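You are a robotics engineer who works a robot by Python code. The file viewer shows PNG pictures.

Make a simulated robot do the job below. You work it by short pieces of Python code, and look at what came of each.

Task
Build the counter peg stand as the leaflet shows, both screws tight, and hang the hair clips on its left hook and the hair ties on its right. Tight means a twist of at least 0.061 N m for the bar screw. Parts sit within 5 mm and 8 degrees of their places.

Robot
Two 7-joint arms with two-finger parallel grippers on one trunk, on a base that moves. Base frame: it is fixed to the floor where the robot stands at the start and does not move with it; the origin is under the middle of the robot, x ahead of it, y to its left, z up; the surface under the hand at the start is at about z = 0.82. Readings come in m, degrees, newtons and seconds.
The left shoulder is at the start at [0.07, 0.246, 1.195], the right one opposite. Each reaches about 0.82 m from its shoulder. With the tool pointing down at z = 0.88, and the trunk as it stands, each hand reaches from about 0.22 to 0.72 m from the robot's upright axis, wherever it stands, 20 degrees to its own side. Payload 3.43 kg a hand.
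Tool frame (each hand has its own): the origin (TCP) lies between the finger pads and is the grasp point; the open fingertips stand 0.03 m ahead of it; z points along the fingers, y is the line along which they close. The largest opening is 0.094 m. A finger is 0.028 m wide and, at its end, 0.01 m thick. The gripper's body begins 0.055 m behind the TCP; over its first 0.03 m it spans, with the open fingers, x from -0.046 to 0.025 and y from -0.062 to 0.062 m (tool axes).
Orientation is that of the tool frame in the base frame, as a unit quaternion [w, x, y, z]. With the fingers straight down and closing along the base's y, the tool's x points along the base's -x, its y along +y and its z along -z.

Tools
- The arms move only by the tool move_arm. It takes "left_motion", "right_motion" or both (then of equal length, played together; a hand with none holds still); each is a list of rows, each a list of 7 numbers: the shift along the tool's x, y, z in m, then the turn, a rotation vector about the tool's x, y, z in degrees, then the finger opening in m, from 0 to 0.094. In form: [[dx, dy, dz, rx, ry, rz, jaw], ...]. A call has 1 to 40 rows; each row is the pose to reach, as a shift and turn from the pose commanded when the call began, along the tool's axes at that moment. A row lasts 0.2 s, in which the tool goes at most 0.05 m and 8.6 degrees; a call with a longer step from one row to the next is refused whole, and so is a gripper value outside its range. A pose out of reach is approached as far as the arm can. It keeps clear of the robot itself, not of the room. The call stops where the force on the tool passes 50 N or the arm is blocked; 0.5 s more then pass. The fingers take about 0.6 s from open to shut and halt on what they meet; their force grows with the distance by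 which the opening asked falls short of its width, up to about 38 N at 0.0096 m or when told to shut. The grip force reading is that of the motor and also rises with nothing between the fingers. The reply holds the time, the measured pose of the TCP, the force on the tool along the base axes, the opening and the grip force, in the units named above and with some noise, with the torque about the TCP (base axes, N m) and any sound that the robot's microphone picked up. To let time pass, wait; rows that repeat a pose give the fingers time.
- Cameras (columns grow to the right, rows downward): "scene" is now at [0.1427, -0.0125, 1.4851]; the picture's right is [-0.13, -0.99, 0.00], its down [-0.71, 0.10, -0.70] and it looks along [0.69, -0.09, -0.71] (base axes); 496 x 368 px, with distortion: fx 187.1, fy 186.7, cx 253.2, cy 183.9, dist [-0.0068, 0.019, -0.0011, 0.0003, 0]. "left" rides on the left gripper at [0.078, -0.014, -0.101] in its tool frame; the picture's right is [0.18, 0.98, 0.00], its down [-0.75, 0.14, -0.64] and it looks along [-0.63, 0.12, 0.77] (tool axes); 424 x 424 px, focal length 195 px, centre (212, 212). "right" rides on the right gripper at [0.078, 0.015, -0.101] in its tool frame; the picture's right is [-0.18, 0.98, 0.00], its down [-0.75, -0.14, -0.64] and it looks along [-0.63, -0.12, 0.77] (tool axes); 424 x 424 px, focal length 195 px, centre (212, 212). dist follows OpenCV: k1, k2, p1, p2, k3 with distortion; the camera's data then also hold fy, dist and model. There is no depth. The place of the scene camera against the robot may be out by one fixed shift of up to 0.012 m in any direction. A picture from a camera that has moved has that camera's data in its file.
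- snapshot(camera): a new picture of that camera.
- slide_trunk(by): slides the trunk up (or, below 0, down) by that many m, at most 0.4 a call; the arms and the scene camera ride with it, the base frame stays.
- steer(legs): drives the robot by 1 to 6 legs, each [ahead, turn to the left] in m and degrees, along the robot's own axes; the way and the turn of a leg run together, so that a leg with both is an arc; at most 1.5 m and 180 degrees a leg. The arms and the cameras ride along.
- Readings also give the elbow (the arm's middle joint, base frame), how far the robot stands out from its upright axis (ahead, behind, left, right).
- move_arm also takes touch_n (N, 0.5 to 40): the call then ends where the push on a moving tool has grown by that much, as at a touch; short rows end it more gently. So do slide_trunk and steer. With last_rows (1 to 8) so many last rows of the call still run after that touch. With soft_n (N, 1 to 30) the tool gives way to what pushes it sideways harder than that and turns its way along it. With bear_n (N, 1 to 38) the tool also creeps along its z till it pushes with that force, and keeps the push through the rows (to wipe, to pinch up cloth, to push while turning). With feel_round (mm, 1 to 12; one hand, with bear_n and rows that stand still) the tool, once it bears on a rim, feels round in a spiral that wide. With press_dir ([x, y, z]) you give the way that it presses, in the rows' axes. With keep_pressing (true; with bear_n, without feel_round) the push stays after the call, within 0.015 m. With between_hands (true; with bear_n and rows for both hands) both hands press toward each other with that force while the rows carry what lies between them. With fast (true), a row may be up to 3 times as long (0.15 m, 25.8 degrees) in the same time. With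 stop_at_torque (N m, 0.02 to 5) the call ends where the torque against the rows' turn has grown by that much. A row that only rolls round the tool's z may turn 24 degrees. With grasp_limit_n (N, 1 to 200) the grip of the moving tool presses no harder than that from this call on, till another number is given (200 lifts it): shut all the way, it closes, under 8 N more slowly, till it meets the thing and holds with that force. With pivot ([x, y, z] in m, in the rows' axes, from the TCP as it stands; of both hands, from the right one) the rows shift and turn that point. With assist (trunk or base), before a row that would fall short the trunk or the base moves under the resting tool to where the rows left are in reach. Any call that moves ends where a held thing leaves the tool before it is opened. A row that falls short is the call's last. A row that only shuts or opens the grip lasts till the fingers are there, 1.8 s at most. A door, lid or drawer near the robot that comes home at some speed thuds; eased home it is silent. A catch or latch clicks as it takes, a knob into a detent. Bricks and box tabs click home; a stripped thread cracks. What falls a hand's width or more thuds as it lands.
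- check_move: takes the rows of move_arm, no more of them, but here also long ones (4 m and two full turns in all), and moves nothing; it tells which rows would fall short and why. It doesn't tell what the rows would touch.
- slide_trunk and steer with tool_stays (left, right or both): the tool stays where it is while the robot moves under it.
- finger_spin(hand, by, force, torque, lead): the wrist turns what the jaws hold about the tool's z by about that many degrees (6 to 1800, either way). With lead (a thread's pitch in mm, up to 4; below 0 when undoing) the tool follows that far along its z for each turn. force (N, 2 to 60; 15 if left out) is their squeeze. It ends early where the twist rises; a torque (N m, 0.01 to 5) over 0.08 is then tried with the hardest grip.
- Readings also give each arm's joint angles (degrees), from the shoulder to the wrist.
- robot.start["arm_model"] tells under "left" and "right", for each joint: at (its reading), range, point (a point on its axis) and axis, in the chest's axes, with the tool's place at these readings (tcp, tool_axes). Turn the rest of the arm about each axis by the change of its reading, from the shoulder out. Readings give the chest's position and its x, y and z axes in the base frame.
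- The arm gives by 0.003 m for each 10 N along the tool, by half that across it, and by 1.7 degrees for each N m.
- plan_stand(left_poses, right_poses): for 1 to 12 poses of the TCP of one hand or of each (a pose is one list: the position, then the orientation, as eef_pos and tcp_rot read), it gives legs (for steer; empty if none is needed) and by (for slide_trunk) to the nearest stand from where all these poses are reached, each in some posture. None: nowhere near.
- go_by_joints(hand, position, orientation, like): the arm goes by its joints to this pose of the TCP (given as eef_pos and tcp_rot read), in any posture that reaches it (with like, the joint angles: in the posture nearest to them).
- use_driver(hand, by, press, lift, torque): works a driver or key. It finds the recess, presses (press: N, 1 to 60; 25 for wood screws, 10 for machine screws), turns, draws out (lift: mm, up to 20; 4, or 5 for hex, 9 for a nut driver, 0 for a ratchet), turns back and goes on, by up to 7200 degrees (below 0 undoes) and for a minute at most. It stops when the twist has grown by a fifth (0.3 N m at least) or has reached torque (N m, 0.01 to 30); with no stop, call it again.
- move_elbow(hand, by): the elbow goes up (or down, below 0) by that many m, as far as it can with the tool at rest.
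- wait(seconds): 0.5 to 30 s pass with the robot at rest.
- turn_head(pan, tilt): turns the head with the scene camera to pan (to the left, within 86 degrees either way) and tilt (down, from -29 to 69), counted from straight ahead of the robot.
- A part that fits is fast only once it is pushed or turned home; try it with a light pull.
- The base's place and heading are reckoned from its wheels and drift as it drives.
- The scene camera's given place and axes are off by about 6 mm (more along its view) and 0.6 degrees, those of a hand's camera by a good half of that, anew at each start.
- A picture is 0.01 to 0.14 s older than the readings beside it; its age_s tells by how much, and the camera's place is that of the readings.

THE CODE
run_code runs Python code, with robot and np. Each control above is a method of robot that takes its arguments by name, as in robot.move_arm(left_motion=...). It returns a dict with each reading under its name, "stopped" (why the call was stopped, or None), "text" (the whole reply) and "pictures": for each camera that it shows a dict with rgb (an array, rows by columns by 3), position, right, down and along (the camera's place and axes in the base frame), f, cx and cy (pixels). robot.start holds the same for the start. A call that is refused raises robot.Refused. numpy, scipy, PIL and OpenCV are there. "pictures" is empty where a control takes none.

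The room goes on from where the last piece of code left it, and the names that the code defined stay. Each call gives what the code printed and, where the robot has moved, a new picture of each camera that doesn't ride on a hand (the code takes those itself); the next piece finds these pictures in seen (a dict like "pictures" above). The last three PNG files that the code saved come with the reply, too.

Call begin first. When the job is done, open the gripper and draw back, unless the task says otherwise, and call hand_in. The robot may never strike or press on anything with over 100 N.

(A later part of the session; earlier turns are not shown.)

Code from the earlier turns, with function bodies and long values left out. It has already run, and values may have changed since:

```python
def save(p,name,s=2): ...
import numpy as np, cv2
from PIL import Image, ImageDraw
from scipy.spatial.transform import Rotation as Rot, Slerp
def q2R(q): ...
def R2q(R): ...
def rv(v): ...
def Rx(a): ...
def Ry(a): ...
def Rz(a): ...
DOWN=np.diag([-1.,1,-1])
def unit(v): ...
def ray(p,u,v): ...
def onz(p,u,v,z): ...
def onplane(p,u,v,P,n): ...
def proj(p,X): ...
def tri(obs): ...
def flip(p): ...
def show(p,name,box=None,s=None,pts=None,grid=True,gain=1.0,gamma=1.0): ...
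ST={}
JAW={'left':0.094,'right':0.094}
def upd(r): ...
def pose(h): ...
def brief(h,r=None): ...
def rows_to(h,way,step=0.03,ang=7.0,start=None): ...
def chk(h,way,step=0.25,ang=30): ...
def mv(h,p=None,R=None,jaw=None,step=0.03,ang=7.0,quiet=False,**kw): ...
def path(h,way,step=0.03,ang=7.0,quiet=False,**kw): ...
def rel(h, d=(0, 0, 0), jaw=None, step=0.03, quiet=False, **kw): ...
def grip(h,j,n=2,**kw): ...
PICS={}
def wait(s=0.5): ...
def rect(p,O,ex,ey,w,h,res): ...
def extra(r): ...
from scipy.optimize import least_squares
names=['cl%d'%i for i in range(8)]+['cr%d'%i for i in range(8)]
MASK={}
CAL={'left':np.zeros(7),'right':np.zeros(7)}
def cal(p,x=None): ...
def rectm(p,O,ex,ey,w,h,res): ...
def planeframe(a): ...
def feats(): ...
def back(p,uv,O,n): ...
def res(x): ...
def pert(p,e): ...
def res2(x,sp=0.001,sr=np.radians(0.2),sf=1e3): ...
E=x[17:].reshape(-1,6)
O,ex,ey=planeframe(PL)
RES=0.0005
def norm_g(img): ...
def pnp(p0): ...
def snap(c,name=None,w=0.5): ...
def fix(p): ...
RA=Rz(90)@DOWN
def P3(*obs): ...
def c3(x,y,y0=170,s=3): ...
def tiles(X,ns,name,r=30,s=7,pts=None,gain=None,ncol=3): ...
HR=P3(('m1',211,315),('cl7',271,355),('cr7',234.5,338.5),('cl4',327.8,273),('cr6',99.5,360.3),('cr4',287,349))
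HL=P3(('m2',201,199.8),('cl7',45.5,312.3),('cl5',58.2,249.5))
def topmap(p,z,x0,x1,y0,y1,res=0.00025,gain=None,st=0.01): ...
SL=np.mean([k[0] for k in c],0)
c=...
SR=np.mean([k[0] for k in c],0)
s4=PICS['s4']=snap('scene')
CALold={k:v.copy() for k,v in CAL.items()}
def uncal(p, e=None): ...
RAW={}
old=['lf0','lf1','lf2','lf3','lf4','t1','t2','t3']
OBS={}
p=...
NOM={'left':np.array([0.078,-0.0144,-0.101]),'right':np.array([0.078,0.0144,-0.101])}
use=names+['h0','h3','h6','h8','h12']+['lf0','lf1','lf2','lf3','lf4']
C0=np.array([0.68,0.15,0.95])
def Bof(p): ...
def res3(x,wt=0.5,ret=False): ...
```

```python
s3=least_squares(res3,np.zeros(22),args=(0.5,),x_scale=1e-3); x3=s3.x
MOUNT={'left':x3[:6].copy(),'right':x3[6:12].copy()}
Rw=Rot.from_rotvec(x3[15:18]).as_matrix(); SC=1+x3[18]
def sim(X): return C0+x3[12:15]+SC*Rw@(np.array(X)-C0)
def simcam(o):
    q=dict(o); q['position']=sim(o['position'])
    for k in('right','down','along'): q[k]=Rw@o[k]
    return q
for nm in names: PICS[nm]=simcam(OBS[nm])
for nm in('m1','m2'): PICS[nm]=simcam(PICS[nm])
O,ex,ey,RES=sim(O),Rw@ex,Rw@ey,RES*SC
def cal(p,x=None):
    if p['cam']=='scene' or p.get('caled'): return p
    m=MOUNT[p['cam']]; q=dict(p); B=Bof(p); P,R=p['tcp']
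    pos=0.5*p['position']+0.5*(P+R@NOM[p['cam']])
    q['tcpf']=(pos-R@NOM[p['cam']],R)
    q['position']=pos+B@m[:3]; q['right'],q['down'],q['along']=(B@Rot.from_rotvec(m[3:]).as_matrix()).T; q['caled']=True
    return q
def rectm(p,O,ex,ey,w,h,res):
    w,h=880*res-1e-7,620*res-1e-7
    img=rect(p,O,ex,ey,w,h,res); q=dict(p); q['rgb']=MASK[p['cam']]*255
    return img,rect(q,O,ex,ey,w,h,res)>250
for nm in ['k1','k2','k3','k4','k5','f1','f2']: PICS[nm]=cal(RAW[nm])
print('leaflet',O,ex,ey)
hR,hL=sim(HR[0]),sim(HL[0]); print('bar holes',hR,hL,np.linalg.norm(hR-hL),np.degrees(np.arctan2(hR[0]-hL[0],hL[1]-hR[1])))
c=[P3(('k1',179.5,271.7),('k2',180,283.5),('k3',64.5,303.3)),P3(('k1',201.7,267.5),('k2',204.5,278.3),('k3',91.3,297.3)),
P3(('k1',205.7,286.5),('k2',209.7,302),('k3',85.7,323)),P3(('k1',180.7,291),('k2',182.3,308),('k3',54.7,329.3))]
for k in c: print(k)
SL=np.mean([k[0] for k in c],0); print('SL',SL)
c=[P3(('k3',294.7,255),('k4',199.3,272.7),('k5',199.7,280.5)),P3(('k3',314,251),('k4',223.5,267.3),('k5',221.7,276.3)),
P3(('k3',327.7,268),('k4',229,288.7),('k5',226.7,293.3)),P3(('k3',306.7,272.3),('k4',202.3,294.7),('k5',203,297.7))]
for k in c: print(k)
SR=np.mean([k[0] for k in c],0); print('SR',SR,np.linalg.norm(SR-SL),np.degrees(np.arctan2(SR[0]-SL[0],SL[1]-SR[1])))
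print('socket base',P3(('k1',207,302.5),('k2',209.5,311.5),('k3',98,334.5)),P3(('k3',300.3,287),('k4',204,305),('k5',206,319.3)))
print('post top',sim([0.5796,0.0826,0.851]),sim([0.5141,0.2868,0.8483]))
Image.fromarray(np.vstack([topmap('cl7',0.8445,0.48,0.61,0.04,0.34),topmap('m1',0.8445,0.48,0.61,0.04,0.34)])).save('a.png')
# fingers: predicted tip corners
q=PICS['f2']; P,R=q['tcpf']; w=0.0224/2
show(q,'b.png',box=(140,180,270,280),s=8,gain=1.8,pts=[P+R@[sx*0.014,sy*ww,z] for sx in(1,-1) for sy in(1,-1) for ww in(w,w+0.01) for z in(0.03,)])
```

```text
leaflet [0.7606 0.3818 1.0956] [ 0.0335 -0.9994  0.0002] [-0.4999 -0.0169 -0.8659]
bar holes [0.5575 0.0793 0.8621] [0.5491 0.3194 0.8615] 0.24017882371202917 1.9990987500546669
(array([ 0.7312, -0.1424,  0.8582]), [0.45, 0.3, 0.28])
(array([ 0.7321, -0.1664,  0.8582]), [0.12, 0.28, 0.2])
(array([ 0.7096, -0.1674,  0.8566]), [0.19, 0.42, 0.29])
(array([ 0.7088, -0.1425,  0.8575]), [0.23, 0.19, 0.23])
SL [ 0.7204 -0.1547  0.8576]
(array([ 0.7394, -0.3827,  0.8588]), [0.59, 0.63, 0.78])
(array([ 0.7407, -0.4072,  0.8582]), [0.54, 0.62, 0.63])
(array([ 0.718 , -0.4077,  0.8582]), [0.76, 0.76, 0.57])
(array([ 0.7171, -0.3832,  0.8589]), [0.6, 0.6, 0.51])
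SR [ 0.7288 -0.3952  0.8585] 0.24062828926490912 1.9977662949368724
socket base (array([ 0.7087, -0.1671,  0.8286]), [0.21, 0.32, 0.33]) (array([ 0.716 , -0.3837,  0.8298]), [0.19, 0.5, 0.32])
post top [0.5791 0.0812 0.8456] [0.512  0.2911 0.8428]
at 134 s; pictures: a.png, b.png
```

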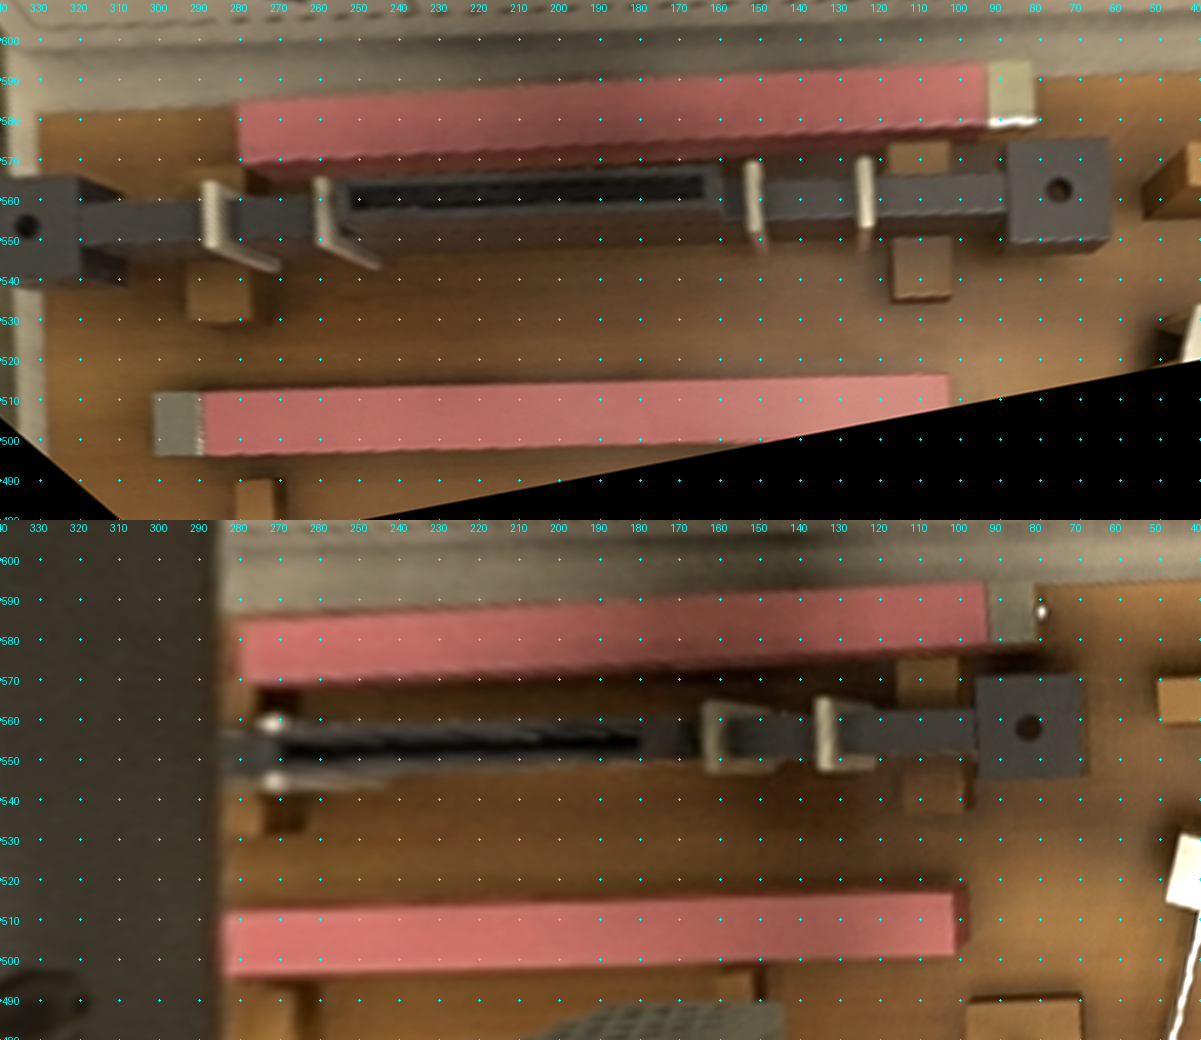

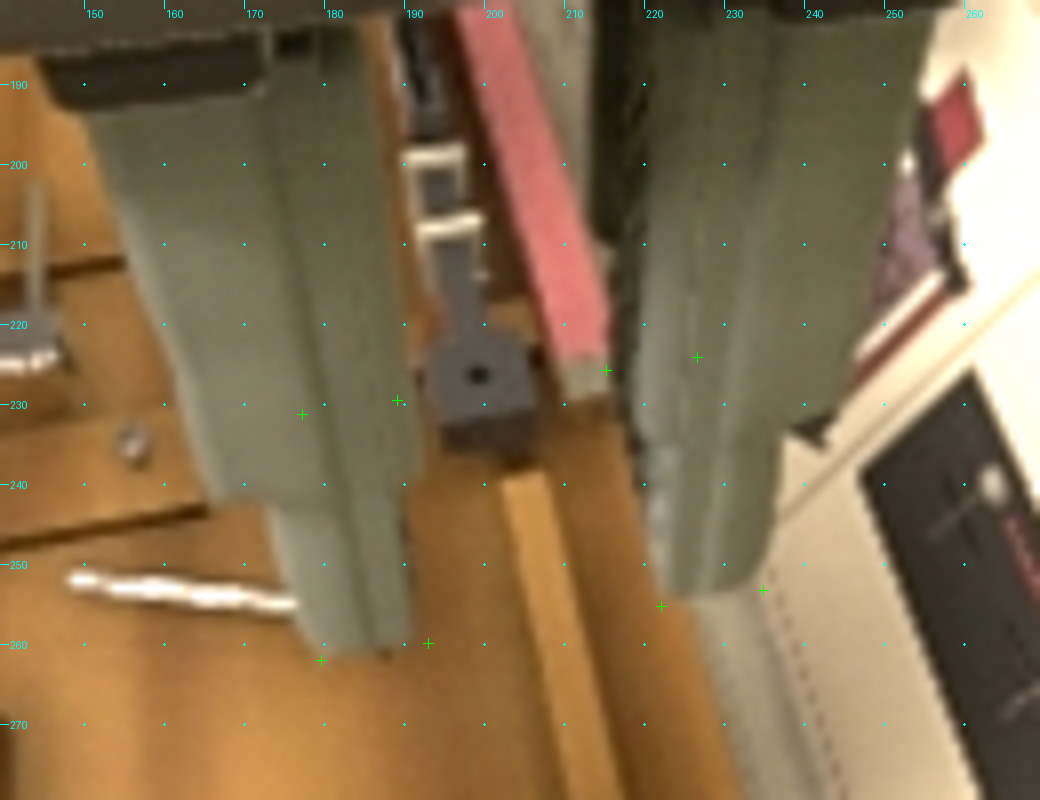

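```python
CMD={}
def cur(h):
    return CMD[h] if h in CMD else pose(h)
def blend(h,p,R,a):
    pm,Rm=pose(h)
    if np.linalg.norm(pm-p)>0.004 or np.degrees(np.linalg.norm(Rot.from_matrix(R.T@Rm).as_rotvec()))>1.5: return (pm,Rm)
    return (p+a*(pm-p), R@Rot.from_rotvec(a*Rot.from_matrix(R.T@Rm).as_rotvec()).as_matrix())
def send(h,rows,quiet=False,a=0.25,**kw):
    assert len(rows)<=40,len(rows)
    p0,R0=cur(h)
    r=upd(robot.move_arm(**{h+'_motion':rows},**kw)); JAW[h]=rows[-1][6]
    if r['stopped'] or 'bear_n' in kw or 'soft_n' in kw or 'pivot' in kw: CMD[h]=pose(h)
    else:
        l=rows[-1]; CMD[h]=blend(h,p0+R0@l[:3],R0@rv(l[3:6]),a)
    ex_=extra(r)
    if not quiet or r['stopped']: brief(h)
    if ex_: print('  >>',ex_)
    return r
def path(h,way,step=0.03,ang=7.0,quiet=False,**kw):
    return send(h,rows_to(h,way,step,ang,start=cur(h)),quiet,**kw)
def rel(h,d=(0,0,0),jaw=None,step=0.03,quiet=False,**kw):
    p,R=cur(h); return path(h,[(p+np.array(d,float),R,jaw)],step,7.0,quiet,**kw)
def grip(h,j,n=2,**kw):
    return send(h,[[0,0,0,0,0,0,j]]*n,a=0,**kw)
def fix(p): return cal(p)
def shot(c,name=None,w=0.5):
    p=cal(snap(c,None,w))
    if name: PICS[name]=p
    return p
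path('right',[((0.64,-0.36,1.06),Ry(-20)@DOWN),((0.47,-0.33,1.05),Ry(-15)@DOWN)])
p=shot('right','p1'); 
mv('right',(0.47,-0.17,1.05),Ry(-15)@DOWN)
p=shot('right','p2'); 
mv('right',(0.44,-0.25,1.03),Ry(-35)@DOWN)
p=shot('right','p3'); 
for n,f in zip(['p1','p2','p3'],'abc'): show(PICS[n],f+'.png',box=(40,210,380,424),s=4,gain=1.4)
```

```text
right p [ 0.4916 -0.335   1.0517] x [-0.963 -0.001 -0.269] z [ 0.269  0.006 -0.963] w 0.0941 gf 0.0 F [-0.2, -0.7, 0.3] M [-0.03, -0.03, 0.0] stop: None
  >> right hand out of reach, approached as far as the arm can: row 11 (row 11: joint 4 at its end (1 is at the shoulder); short by 0.023 m and 1.0 degrees)
right p [ 0.494  -0.3319  1.0509] x [-0.964 -0.003 -0.267] z [ 0.267  0.006 -0.964] w 0.0941 gf 0.2 F [0.3, -0.7, 0.3] M [-0.03, 0.01, 0.01] stop: None
  >> right hand out of reach, approached as far as the arm can: row 1 (row 1: joint 4 at its end (1 is at the shoulder); short by 0.025 m and 0.0 degrees)
right p [ 0.4937 -0.3319  1.0509] x [-0.964 -0.003 -0.267] z [ 0.267  0.006 -0.964] w 0.0941 gf 0.1 F [-0.8, 0.4, 0.5] M [0.0, -0.03, -0.03] stop: None
  >> right hand out of reach, approached as far as the arm can: row 1 (row 1: joint 4 at its end (1 is at the shoulder); short by 0.024 m and 5.0 degrees)
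at 139 s; pictures: scene, a.png, b.png, c.png
```

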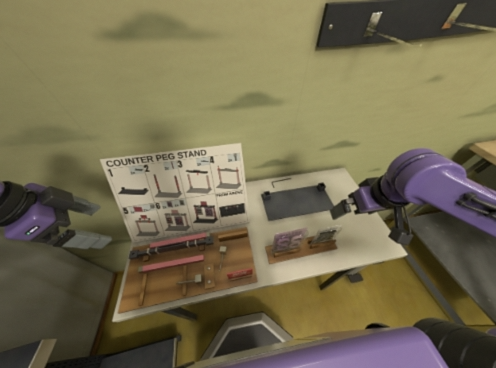

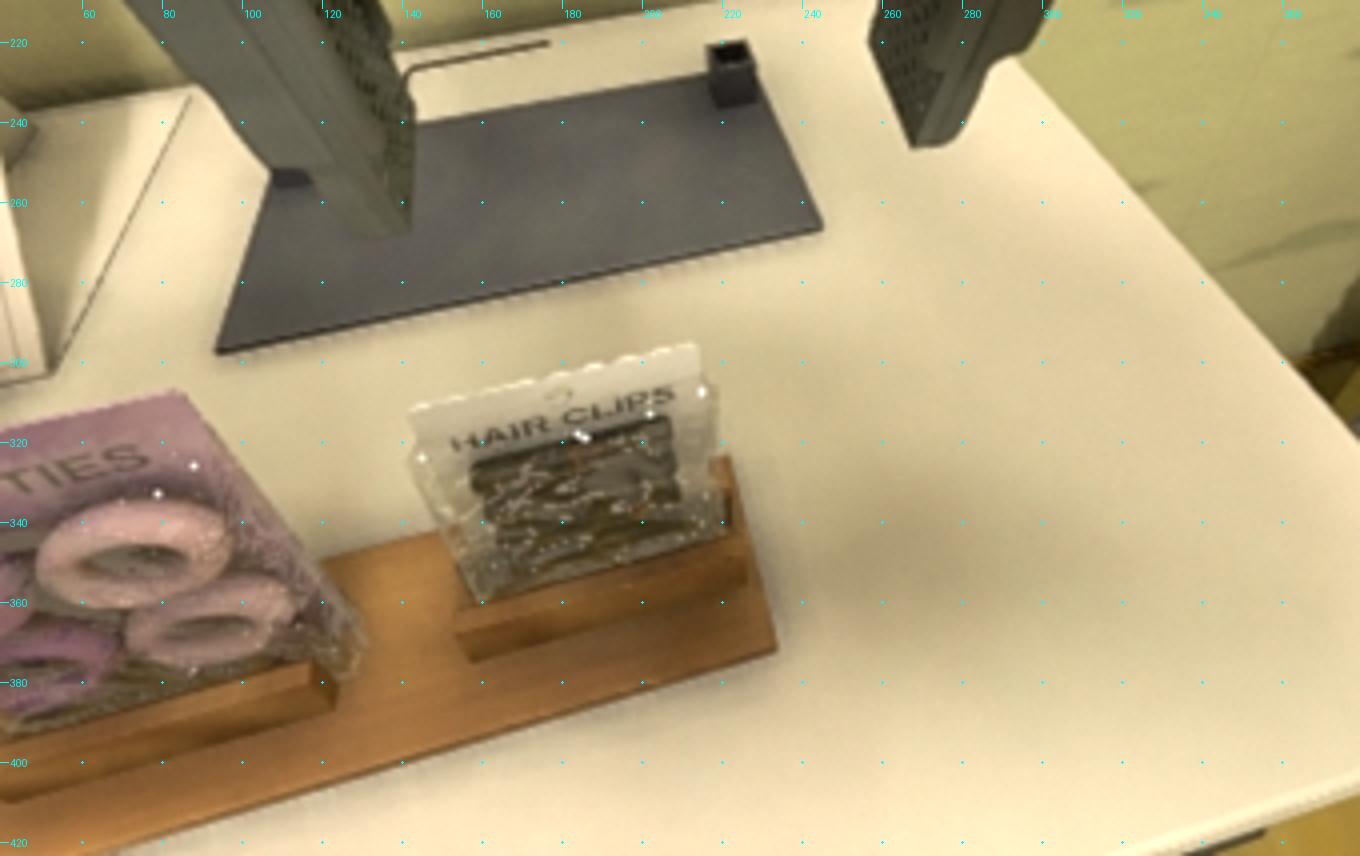

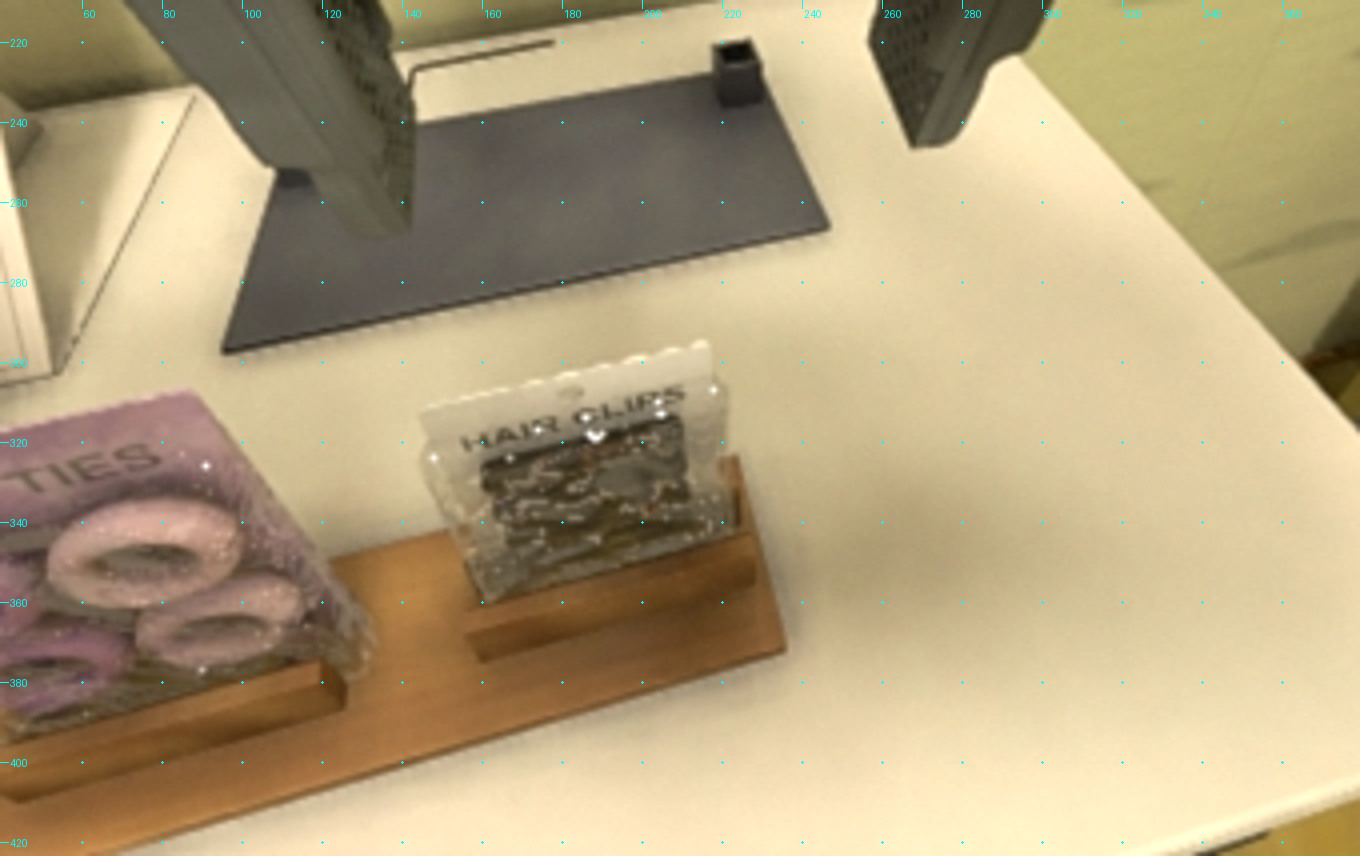

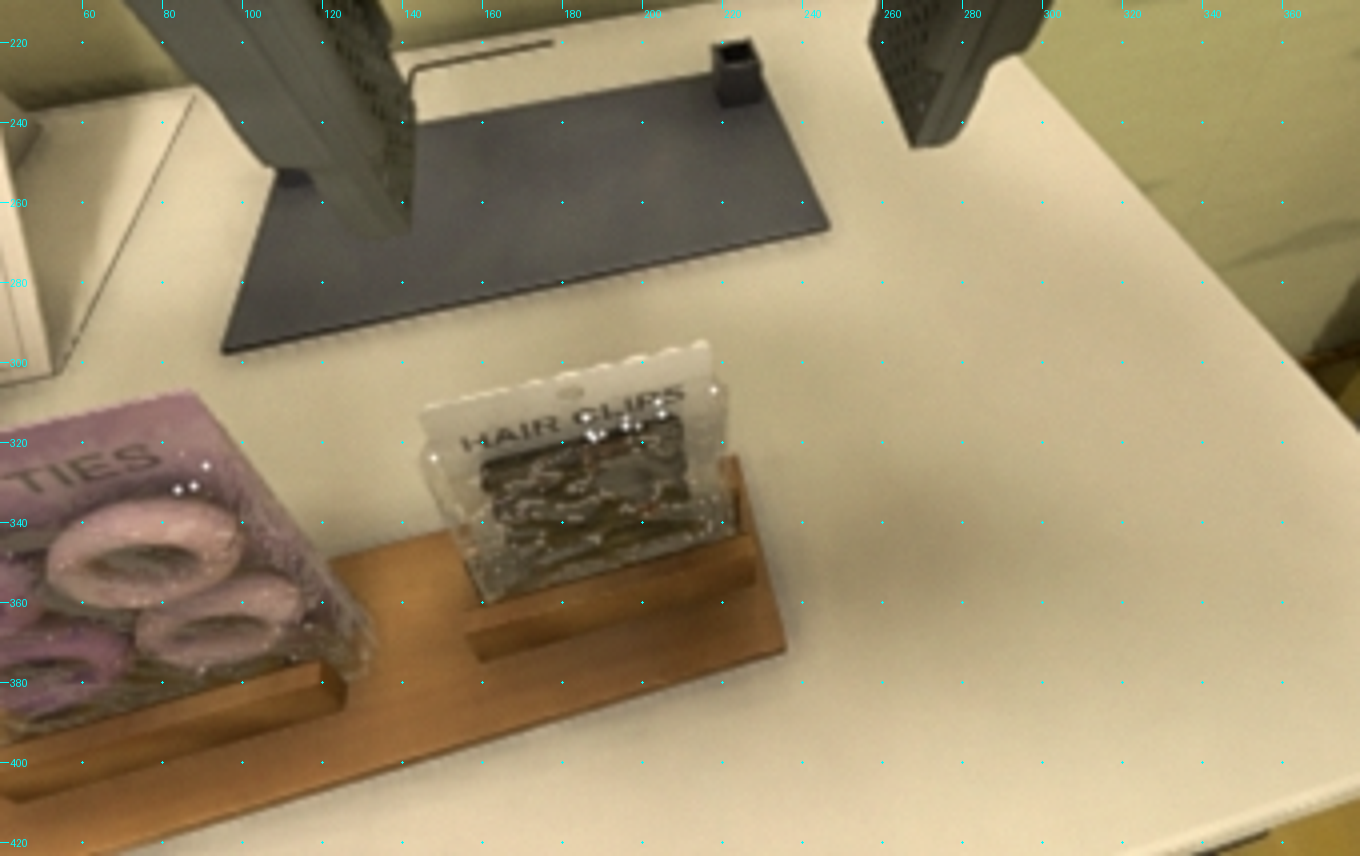

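```python
_send=send
class Short(Exception): pass
def send(h,rows,quiet=False,a=0.25,**kw):
    r=_send(h,rows,quiet,a,**kw)
    if 'out of reach' in r['text']:
        CMD[h]=pose(h); raise Short('fell short')
    return r
CMD['right']=pose('right')
for nm in('g1','g2'):
    PICS[nm]['cam']='right'; q=cal(PICS[nm]); q['position']=q['position']+[-0.0022,0.0011,0]; PICS[nm]=q
for nm in('t1','t2','t3'):
    q=cal(PICS[nm]); q['position']=q['position']+[-0.0022,0.0011,0]; PICS[nm]=q
print('ties TR',P3(('p1',85,307),('g1',177.5,233)))
print('clips TL',P3(('p1',141.5,311),('g1',210.5,241.5)))
print('clips TR',P3(('p1',213,295),('g1',259.5,233.3)))
print('clips hole',P3(('p1',179,308),('g1',236,241.5)))
print('holder FR',P3(('p1',233.5,371.5),('g1',271,302)))
print('ties TL',onz(PICS['g1'],99,246,0.955))
print(ST['right_joint angles'],ST['left_joint angles'])
RgA=Rz(1.25)@Rx(-35)@RA
RP=Rz(2)@Ry(-55)@DOWN
def tcp_from_tip(tip,R,d=0.03): return np.array(tip)-R[:,2]*d
gA=np.array([0.5066,0.205,0.8385])
mv('right',(0.55,-0.45,1.08),Ry(-15)@DOWN)
chk('left',[(tcp_from_tip(gA+[0,0,0.06],RgA),RgA),(tcp_from_tip(gA,RgA),RgA),(tcp_from_tip(gA+[0,0,0.2],RgA),RgA),(tcp_from_tip([0.6,0.05,1.12],RP),RP),(tcp_from_tip([0.62,-0.155,1.12],RP),RP),(tcp_from_tip([0.72,-0.155,1.05],RP),RP),(tcp_from_tip([0.72,-0.155,0.925],RP),RP)],step=0.1,ang=20)
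```

```text
ties TR (array([ 0.5005, -0.2199,  0.9678]), [0.94, 0.94])
clips TL (array([ 0.5013, -0.2635,  0.9442]), [1.23, 1.23])
clips TR (array([ 0.5037, -0.3369,  0.9441]), [0.66, 0.66])
clips hole (array([ 0.5001, -0.3003,  0.9385]), [0.81, 0.81])
holder FR (array([ 0.47  , -0.3512,  0.826 ]), [0.71, 0.71])
ties TL [ 0.5163 -0.1098  0.955 ]
[106.8, 102.1, 84.0, 143.9, -60.4, -105.4, 75.1] [128.8, 92.4, 67.8, 129.9, -41.6, -101.8, 11.0]
right p [ 0.5487 -0.4481  1.0814] x [-0.966 -0.003 -0.258] z [ 0.258  0.004 -0.966] w 0.0941 gf 0.1 F [0.0, -0.5, 1.5] M [-0.02, 0.01, -0.01] stop: None
every row is in reach
at 140 s; pictures: scene
```

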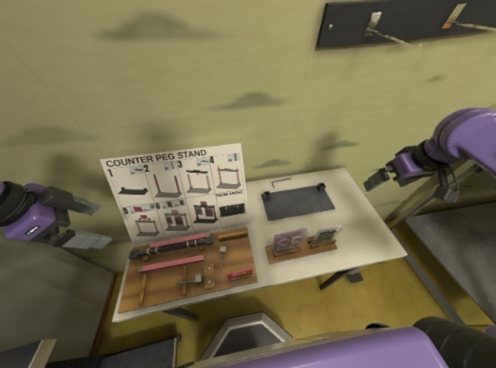

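```python
mv('left',tcp_from_tip(gA+[0,0,0.15],RgA),RgA,jaw=0.03)
mv('left',tcp_from_tip(gA+[0,0,0.045],RgA),RgA)
p=shot('left','a1'); brief('left')
def postpts(c1,c2,z,hw=0.008):
    c1=np.array([*c1,z]);c2=np.array([*c2,z]); d=unit(c2-c1); n=np.cross(d,[0,0,1])
    return [c1+(c2-c1)*t+s*hw*n for t in np.linspace(0,1,9) for s in(1,-1)]
show(p,'a.png',box=(100,170,330,424),s=4,pts=postpts((0.5045,0.3015),(0.5088,0.102),0.8445))
print(ST['left_joint angles'],ST['left_elbow'])
```

```text
left p [0.5044 0.2234 1.0148] x [ 0.021 -0.821  0.571] z [ 0.008 -0.571 -0.821] w 0.0304 gf 0.0 F [0.4, 0.8, 0.8] M [0.02, 0.01, -0.01] stop: None
left p [0.5042 0.2216 0.9082] x [ 0.019 -0.822  0.57 ] z [ 0.009 -0.57  -0.822] w 0.0304 gf 0.0 F [-0.1, -0.2, -0.7] M [-0.01, 0.0, -0.03] stop: None
left p [0.5042 0.2216 0.9082] x [ 0.019 -0.822  0.57 ] z [ 0.009 -0.57  -0.822] w 0.0304 gf 0.1 F [-0.3, 0.4, 0.5] M [-0.01, 0.01, 0.01] stop: None
[112.6, 83.3, 42.7, 127.6, -56.8, -54.7, 133.6] [0.2656, 0.5358, 1.1874]
at 147 s; pictures: scene, a.png
```

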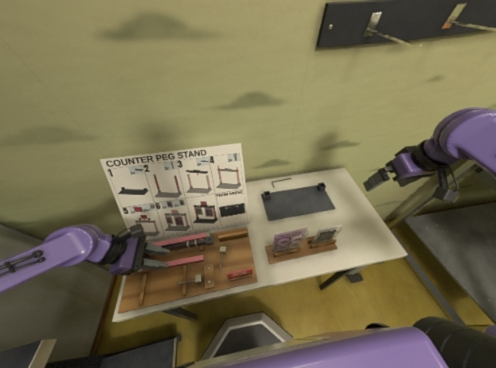

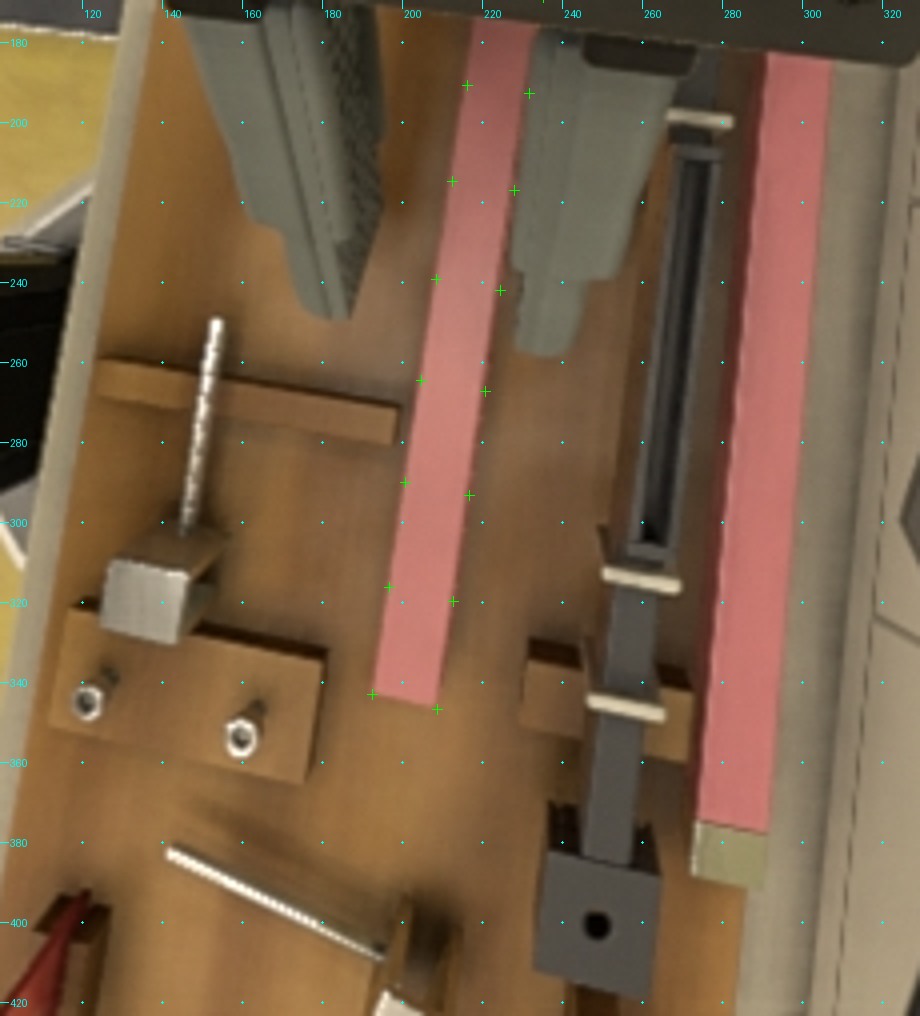

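```python
mv('left',tcp_from_tip(gA+[0,0,0.012],RgA),RgA,step=0.015)
print(cur('left')[0],tcp_from_tip(gA,RgA))
mv('left',tcp_from_tip(gA+[0,0,-0.007],RgA),RgA,step=0.002,touch_n=3)
P,R=pose('left'); print('tip centre',P+R[:,2]*0.03,'low corner',P+R@[-0.014,0,0.03])
p=shot('left','a2'); brief('left'); show(p,'a.png',box=(100,170,330,424),s=4)
```

```text
left p [0.5061 0.2224 0.8756] x [ 0.019 -0.822  0.569] z [ 0.006 -0.569 -0.822] w 0.0304 gf 0.1 F [0.1, -0.8, -0.5] M [0.01, -0.02, 0.02] stop: None
[0.5062 0.2223 0.8752] [0.5062 0.2222 0.8631]
left p [0.5064 0.2229 0.8603] x [ 0.019 -0.822  0.57 ] z [ 0.009 -0.57  -0.822] w 0.0304 gf 0.6 F [0.1, -0.1, -0.2] M [0.0, -0.03, -0.03] stop: stopped in row 10 (left hand): the force on the tool changed by as much as was asked; the commanded pose now lies on the row's line, as far along as the tool got
  >> stopped in row 10 (left hand): the force on the tool changed by as much as was asked; the commanded pose now lies on the row's line, as far along as the tool got
tip centre [0.5067 0.2058 0.8356] low corner [0.5064 0.2173 0.8277]
left p [0.5064 0.2229 0.8603] x [ 0.019 -0.822  0.57 ] z [ 0.009 -0.57  -0.822] w 0.0304 gf 0.1 F [-0.4, 0.3, -0.2] M [0.02, 0.02, -0.01] stop: None
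at 152 s; pictures: scene, a.png
```

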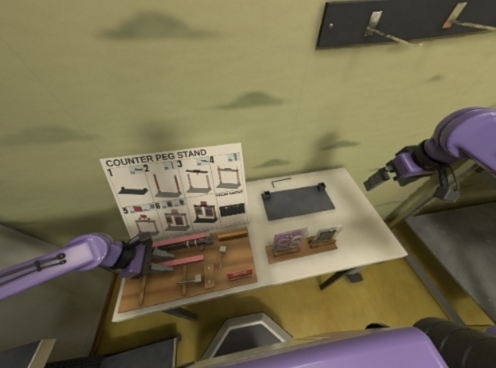

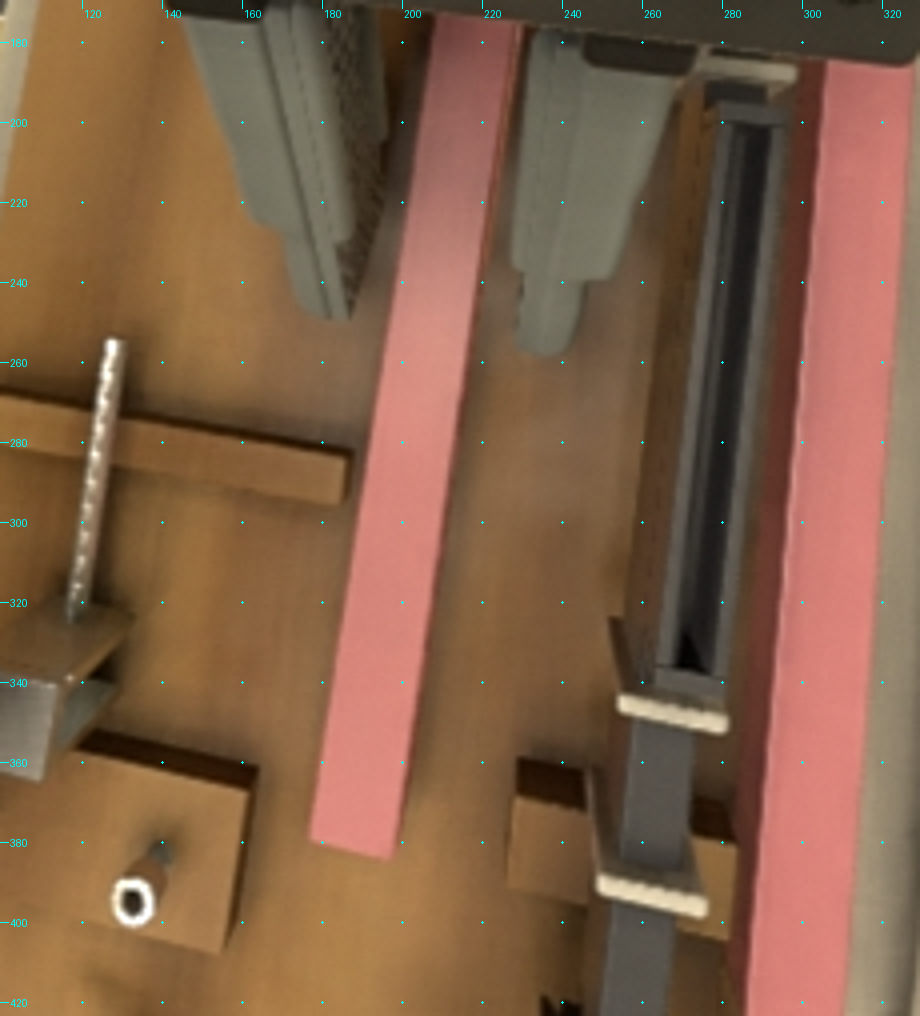

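```python
rel('left',(0,0,0.0008))
grip('left',0.0,n=1)
p=shot('left','a3'); Pg,Rg=p['tcpf']
# post frame: origin bottom centre, z along the post
def frameA(bot,yaw,sgn):
    z=Rz(yaw)@np.array([0,sgn,0.]); x=np.array([0,0,-1.]); return np.array(bot),np.array([x,np.cross(z,x),z]).T
b,Rp=frameA((0.5088,0.102,0.8362),1.25,1)
HOLD={'left':(Rg.T@(b-Pg),Rg.T@Rp)}; print(HOLD)
def held(h,p=None):
    P,R=cur(h) if p is None else p['tcpf']; return P+R@HOLD[h][0],R@HOLD[h][1]
def postedges(b,R,zs=(0,0.025,0.05,0.075,0.1)):
    return [b+R@[sx*0.008,sy*0.008,z] for z in zs for sx in(-1,) for sy in(1,-1)]
rel('left',(0,0,0.03),step=0.01)
p=shot('left','a4'); brief('left'); show(p,'a.png',box=(130,200,300,424),s=5,pts=postedges(*held('left',p)))
```

```text
left p [0.5068 0.2232 0.8615] x [ 0.018 -0.823  0.568] z [ 0.007 -0.568 -0.823] w 0.0304 gf 0.0 F [0.7, -0.3, 0.5] M [0.01, -0.03, 0.0] stop: None
left p [0.5067 0.2231 0.8617] x [ 0.015 -0.821  0.571] z [ 0.018 -0.57  -0.821] w 0.0152 gf 38.1 F [0.6, 0.3, 1.5] M [0.08, 0.02, 0.01] stop: None
{'left': (array([0.0853, 0.0004, 0.0909]), array([[-0.5707,  0.0028, -0.8212],
       [ 0.0062,  1.    , -0.0009],
       [ 0.8211, -0.0056, -0.5707]]))}
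left p [0.5062 0.2236 0.8912] x [ 0.015 -0.821  0.571] z [ 0.018 -0.57  -0.821] w 0.0152 gf 38.4 F [0.2, 0.2, -0.4] M [0.03, 0.01, 0.02] stop: None
left p [0.5063 0.2236 0.8913] x [ 0.015 -0.821  0.571] z [ 0.018 -0.57  -0.821] w 0.0152 gf 37.7 F [0.5, 0.0, -1.0] M [-0.01, -0.01, 0.03] stop: None
at 155 s; pictures: scene, a.png
```

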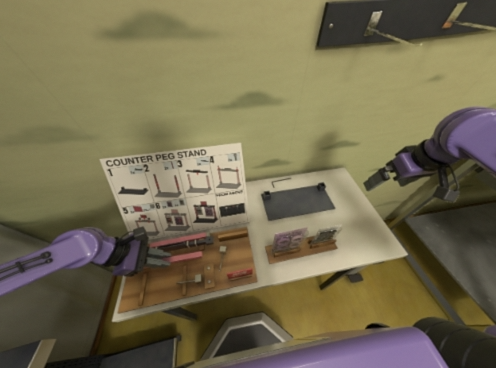

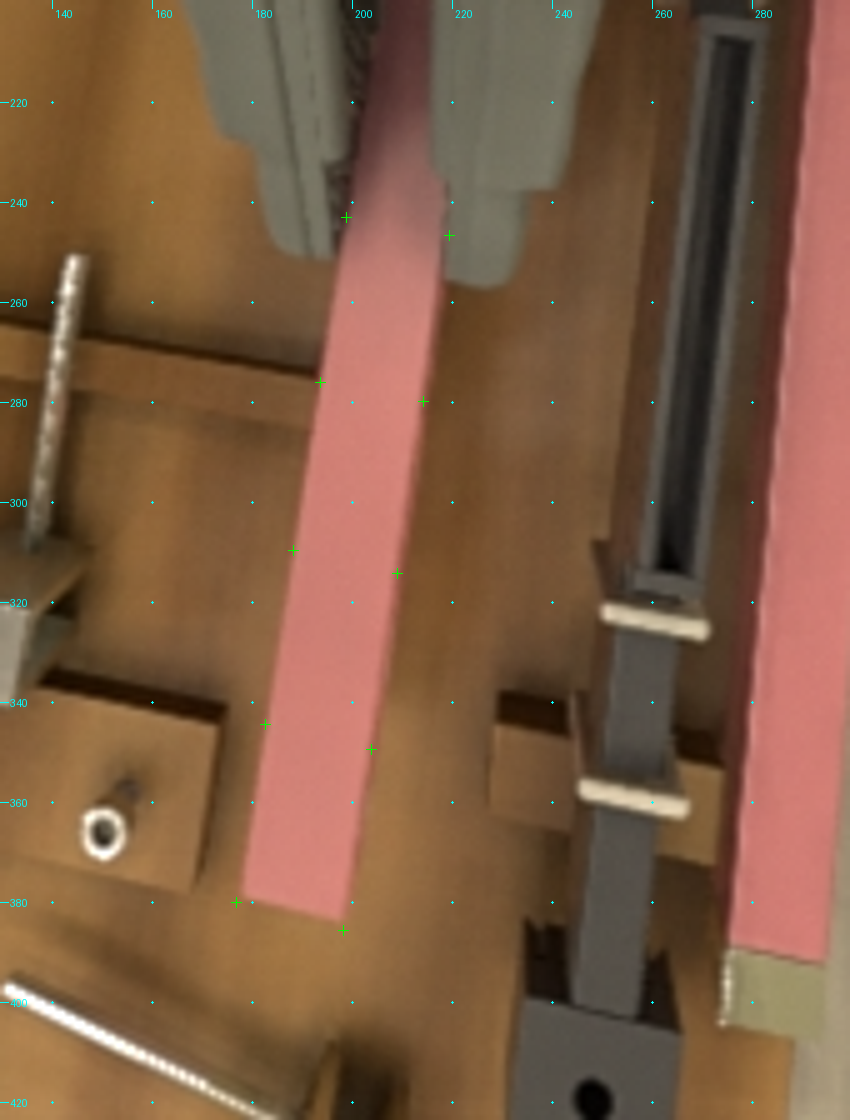

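```python
def tool_for(h,b,Rp):
    R=Rp@HOLD[h][1].T; return np.array(b)-R@HOLD[h][0],R
RPOST=Rz(2)
# post frame x must point ahead
P1,R1=tool_for('left',(SL[0],SL[1],0.875),RPOST); print(P1,R1[:,2],R1[:,0])
rel('left',(0,0,0.16))
path('left',[tool_for('left',(0.61,0.05,1.02),RPOST)])
path('left',[tool_for('left',(0.64,-0.155,1.02),RPOST),tool_for('left',(SL[0],SL[1],0.93),RPOST)])
Rs=Rz(90)@Ry(-45)@DOWN
r=chk('right',[((0.66,-0.36,1.03),Rz(45)@Ry(-30)@DOWN),((0.72,-0.30,0.95),Rs)])
```

```text
[ 0.6945 -0.1557  0.9969] [ 0.8208  0.0231 -0.5707] [-0.5704 -0.0171 -0.8212]
left p [0.5073 0.2248 1.0347] x [ 0.012 -0.822  0.57 ] z [ 0.019 -0.569 -0.822] w 0.0 gf 28.6 F [0.3, -0.6, 0.8] M [-0.01, 0.0, -0.02] stop: stopped in row 6 (left hand): the held thing left the tool; the commanded pose is now the measured one
  >> heard: thud | stopped in row 6 (left hand): the held thing left the tool; the commanded pose is now the measured one
left p [0.5844 0.0499 1.143 ] x [-0.571 -0.019 -0.821] z [ 0.821  0.024 -0.571] w 0.0 gf 28.6 F [-0.4, -0.4, -0.4] M [0.0, -0.02, 0.04] stop: None
left p [ 0.6933 -0.1555  1.0524] x [-0.569 -0.018 -0.822] z [ 0.822  0.025 -0.57 ] w 0.0 gf 28.8 F [-0.1, 0.8, -0.1] M [-0.04, -0.03, -0.01] stop: None
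every row is in reach
at 164 s; pictures: scene
```

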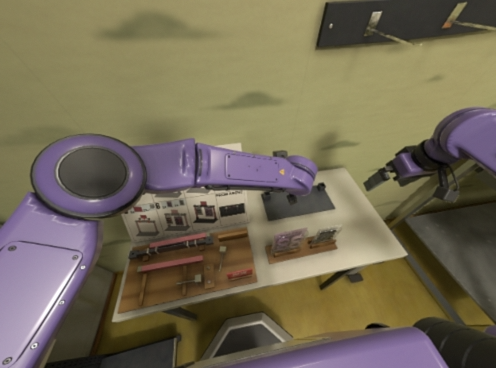

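```python
def send(h,rows,quiet=False,a=0.25,**kw):
    r=_send(h,rows,quiet,a,**kw)
    if 'out of reach' in r['text']:
        CMD[h]=pose(h); raise Short('fell short')
    if r['stopped'] and not any(k in kw for k in('touch_n','bear_n','stop_at_torque')): raise Short('stopped')
    if r['stopped'] and 'left the tool' in r['stopped']: raise Short('dropped')
    return r
S=snap('scene'); show(S,'a.png',box=(100,200,280,330),s=6,grid=False)
path('left',[((0.60,-0.1,1.1),Ry(-45)@DOWN,0.094),((0.55,0.1,1.08),Ry(-15)@DOWN),((0.52,0.17,1.0),DOWN)])
p=shot('left','d1'); show(p,'b.png',box=(0,170,424,424),s=3)
```

```text
left p [0.5185 0.1707 1.0002] x [-1.     0.004  0.   ] z [ 0.  0. -1.] w 0.0938 gf 0.0 F [0.5, 0.2, -0.2] M [0.04, 0.02, 0.03] stop: None
at 168 s; pictures: scene, a.png, b.png
```

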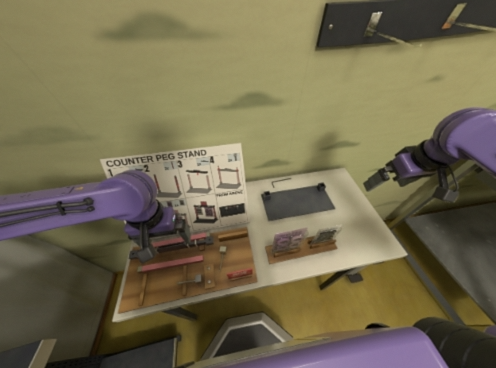

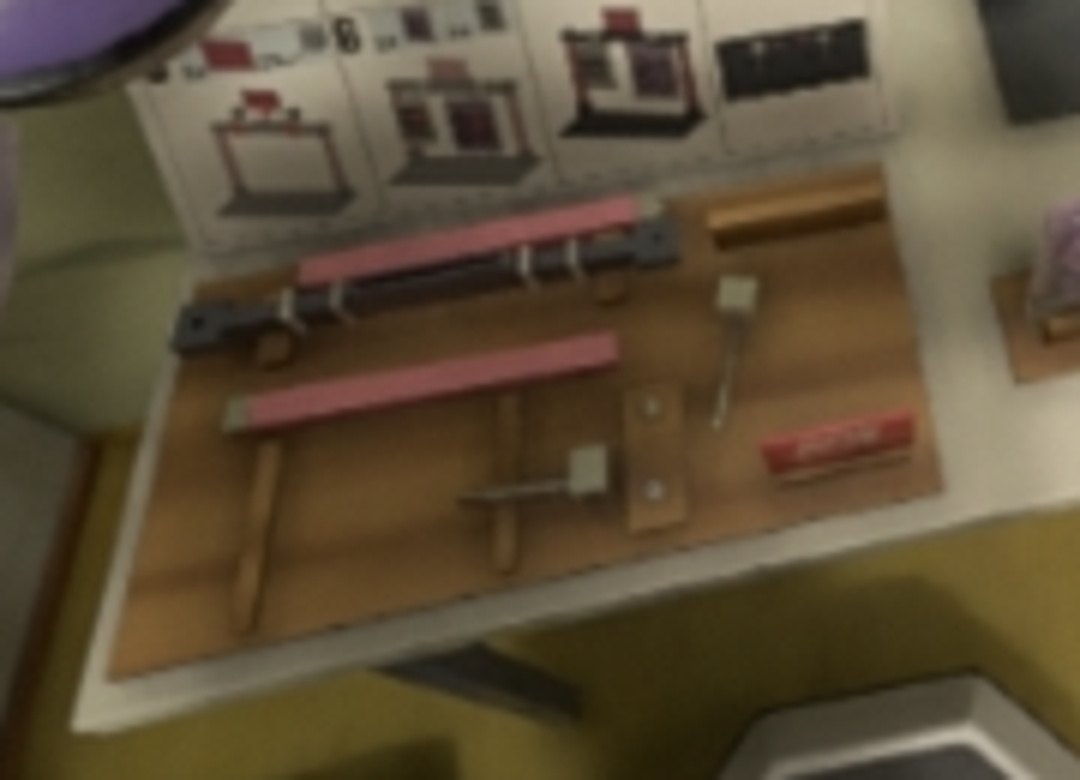

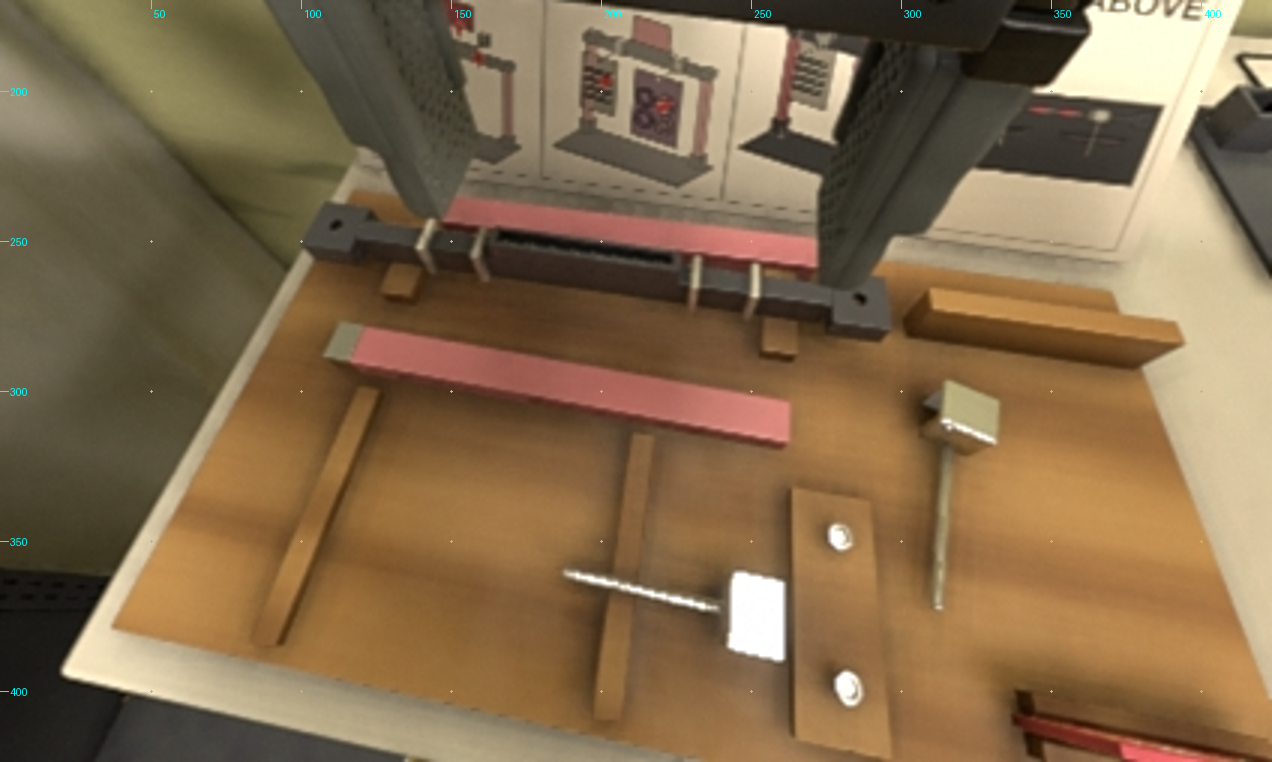

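```python
RgA=Rz(1.25)@Rx(-35)@RA
mv('left',tcp_from_tip(gA+[0,0,0.1],RgA),RgA,jaw=0.03)
mv('left',tcp_from_tip(gA+[0,0,0.05],RgA),RgA)
p=shot('left','a5')
Image.fromarray(np.vstack([topmap('d1',0.8445,0.48,0.54,0.08,0.33,res=0.0002),topmap('a5',0.8445,0.48,0.54,0.08,0.33,res=0.0002),topmap('a1',0.8445,0.48,0.54,0.08,0.33,res=0.0002)])).save('a.png')
```

```text
left p [0.5055 0.2219 0.9616] x [ 0.019 -0.817  0.576] z [ 0.014 -0.576 -0.818] w 0.0298 gf 0.0 F [0.9, -0.5, 0.3] M [-0.04, 0.01, 0.05] stop: None
left p [0.5063 0.2217 0.9127] x [ 0.017 -0.818  0.575] z [ 0.011 -0.575 -0.818] w 0.0298 gf 0.0 F [0.1, 0.3, -0.9] M [0.03, 0.01, 0.0] stop: None
at 173 s; pictures: scene, a.png
```

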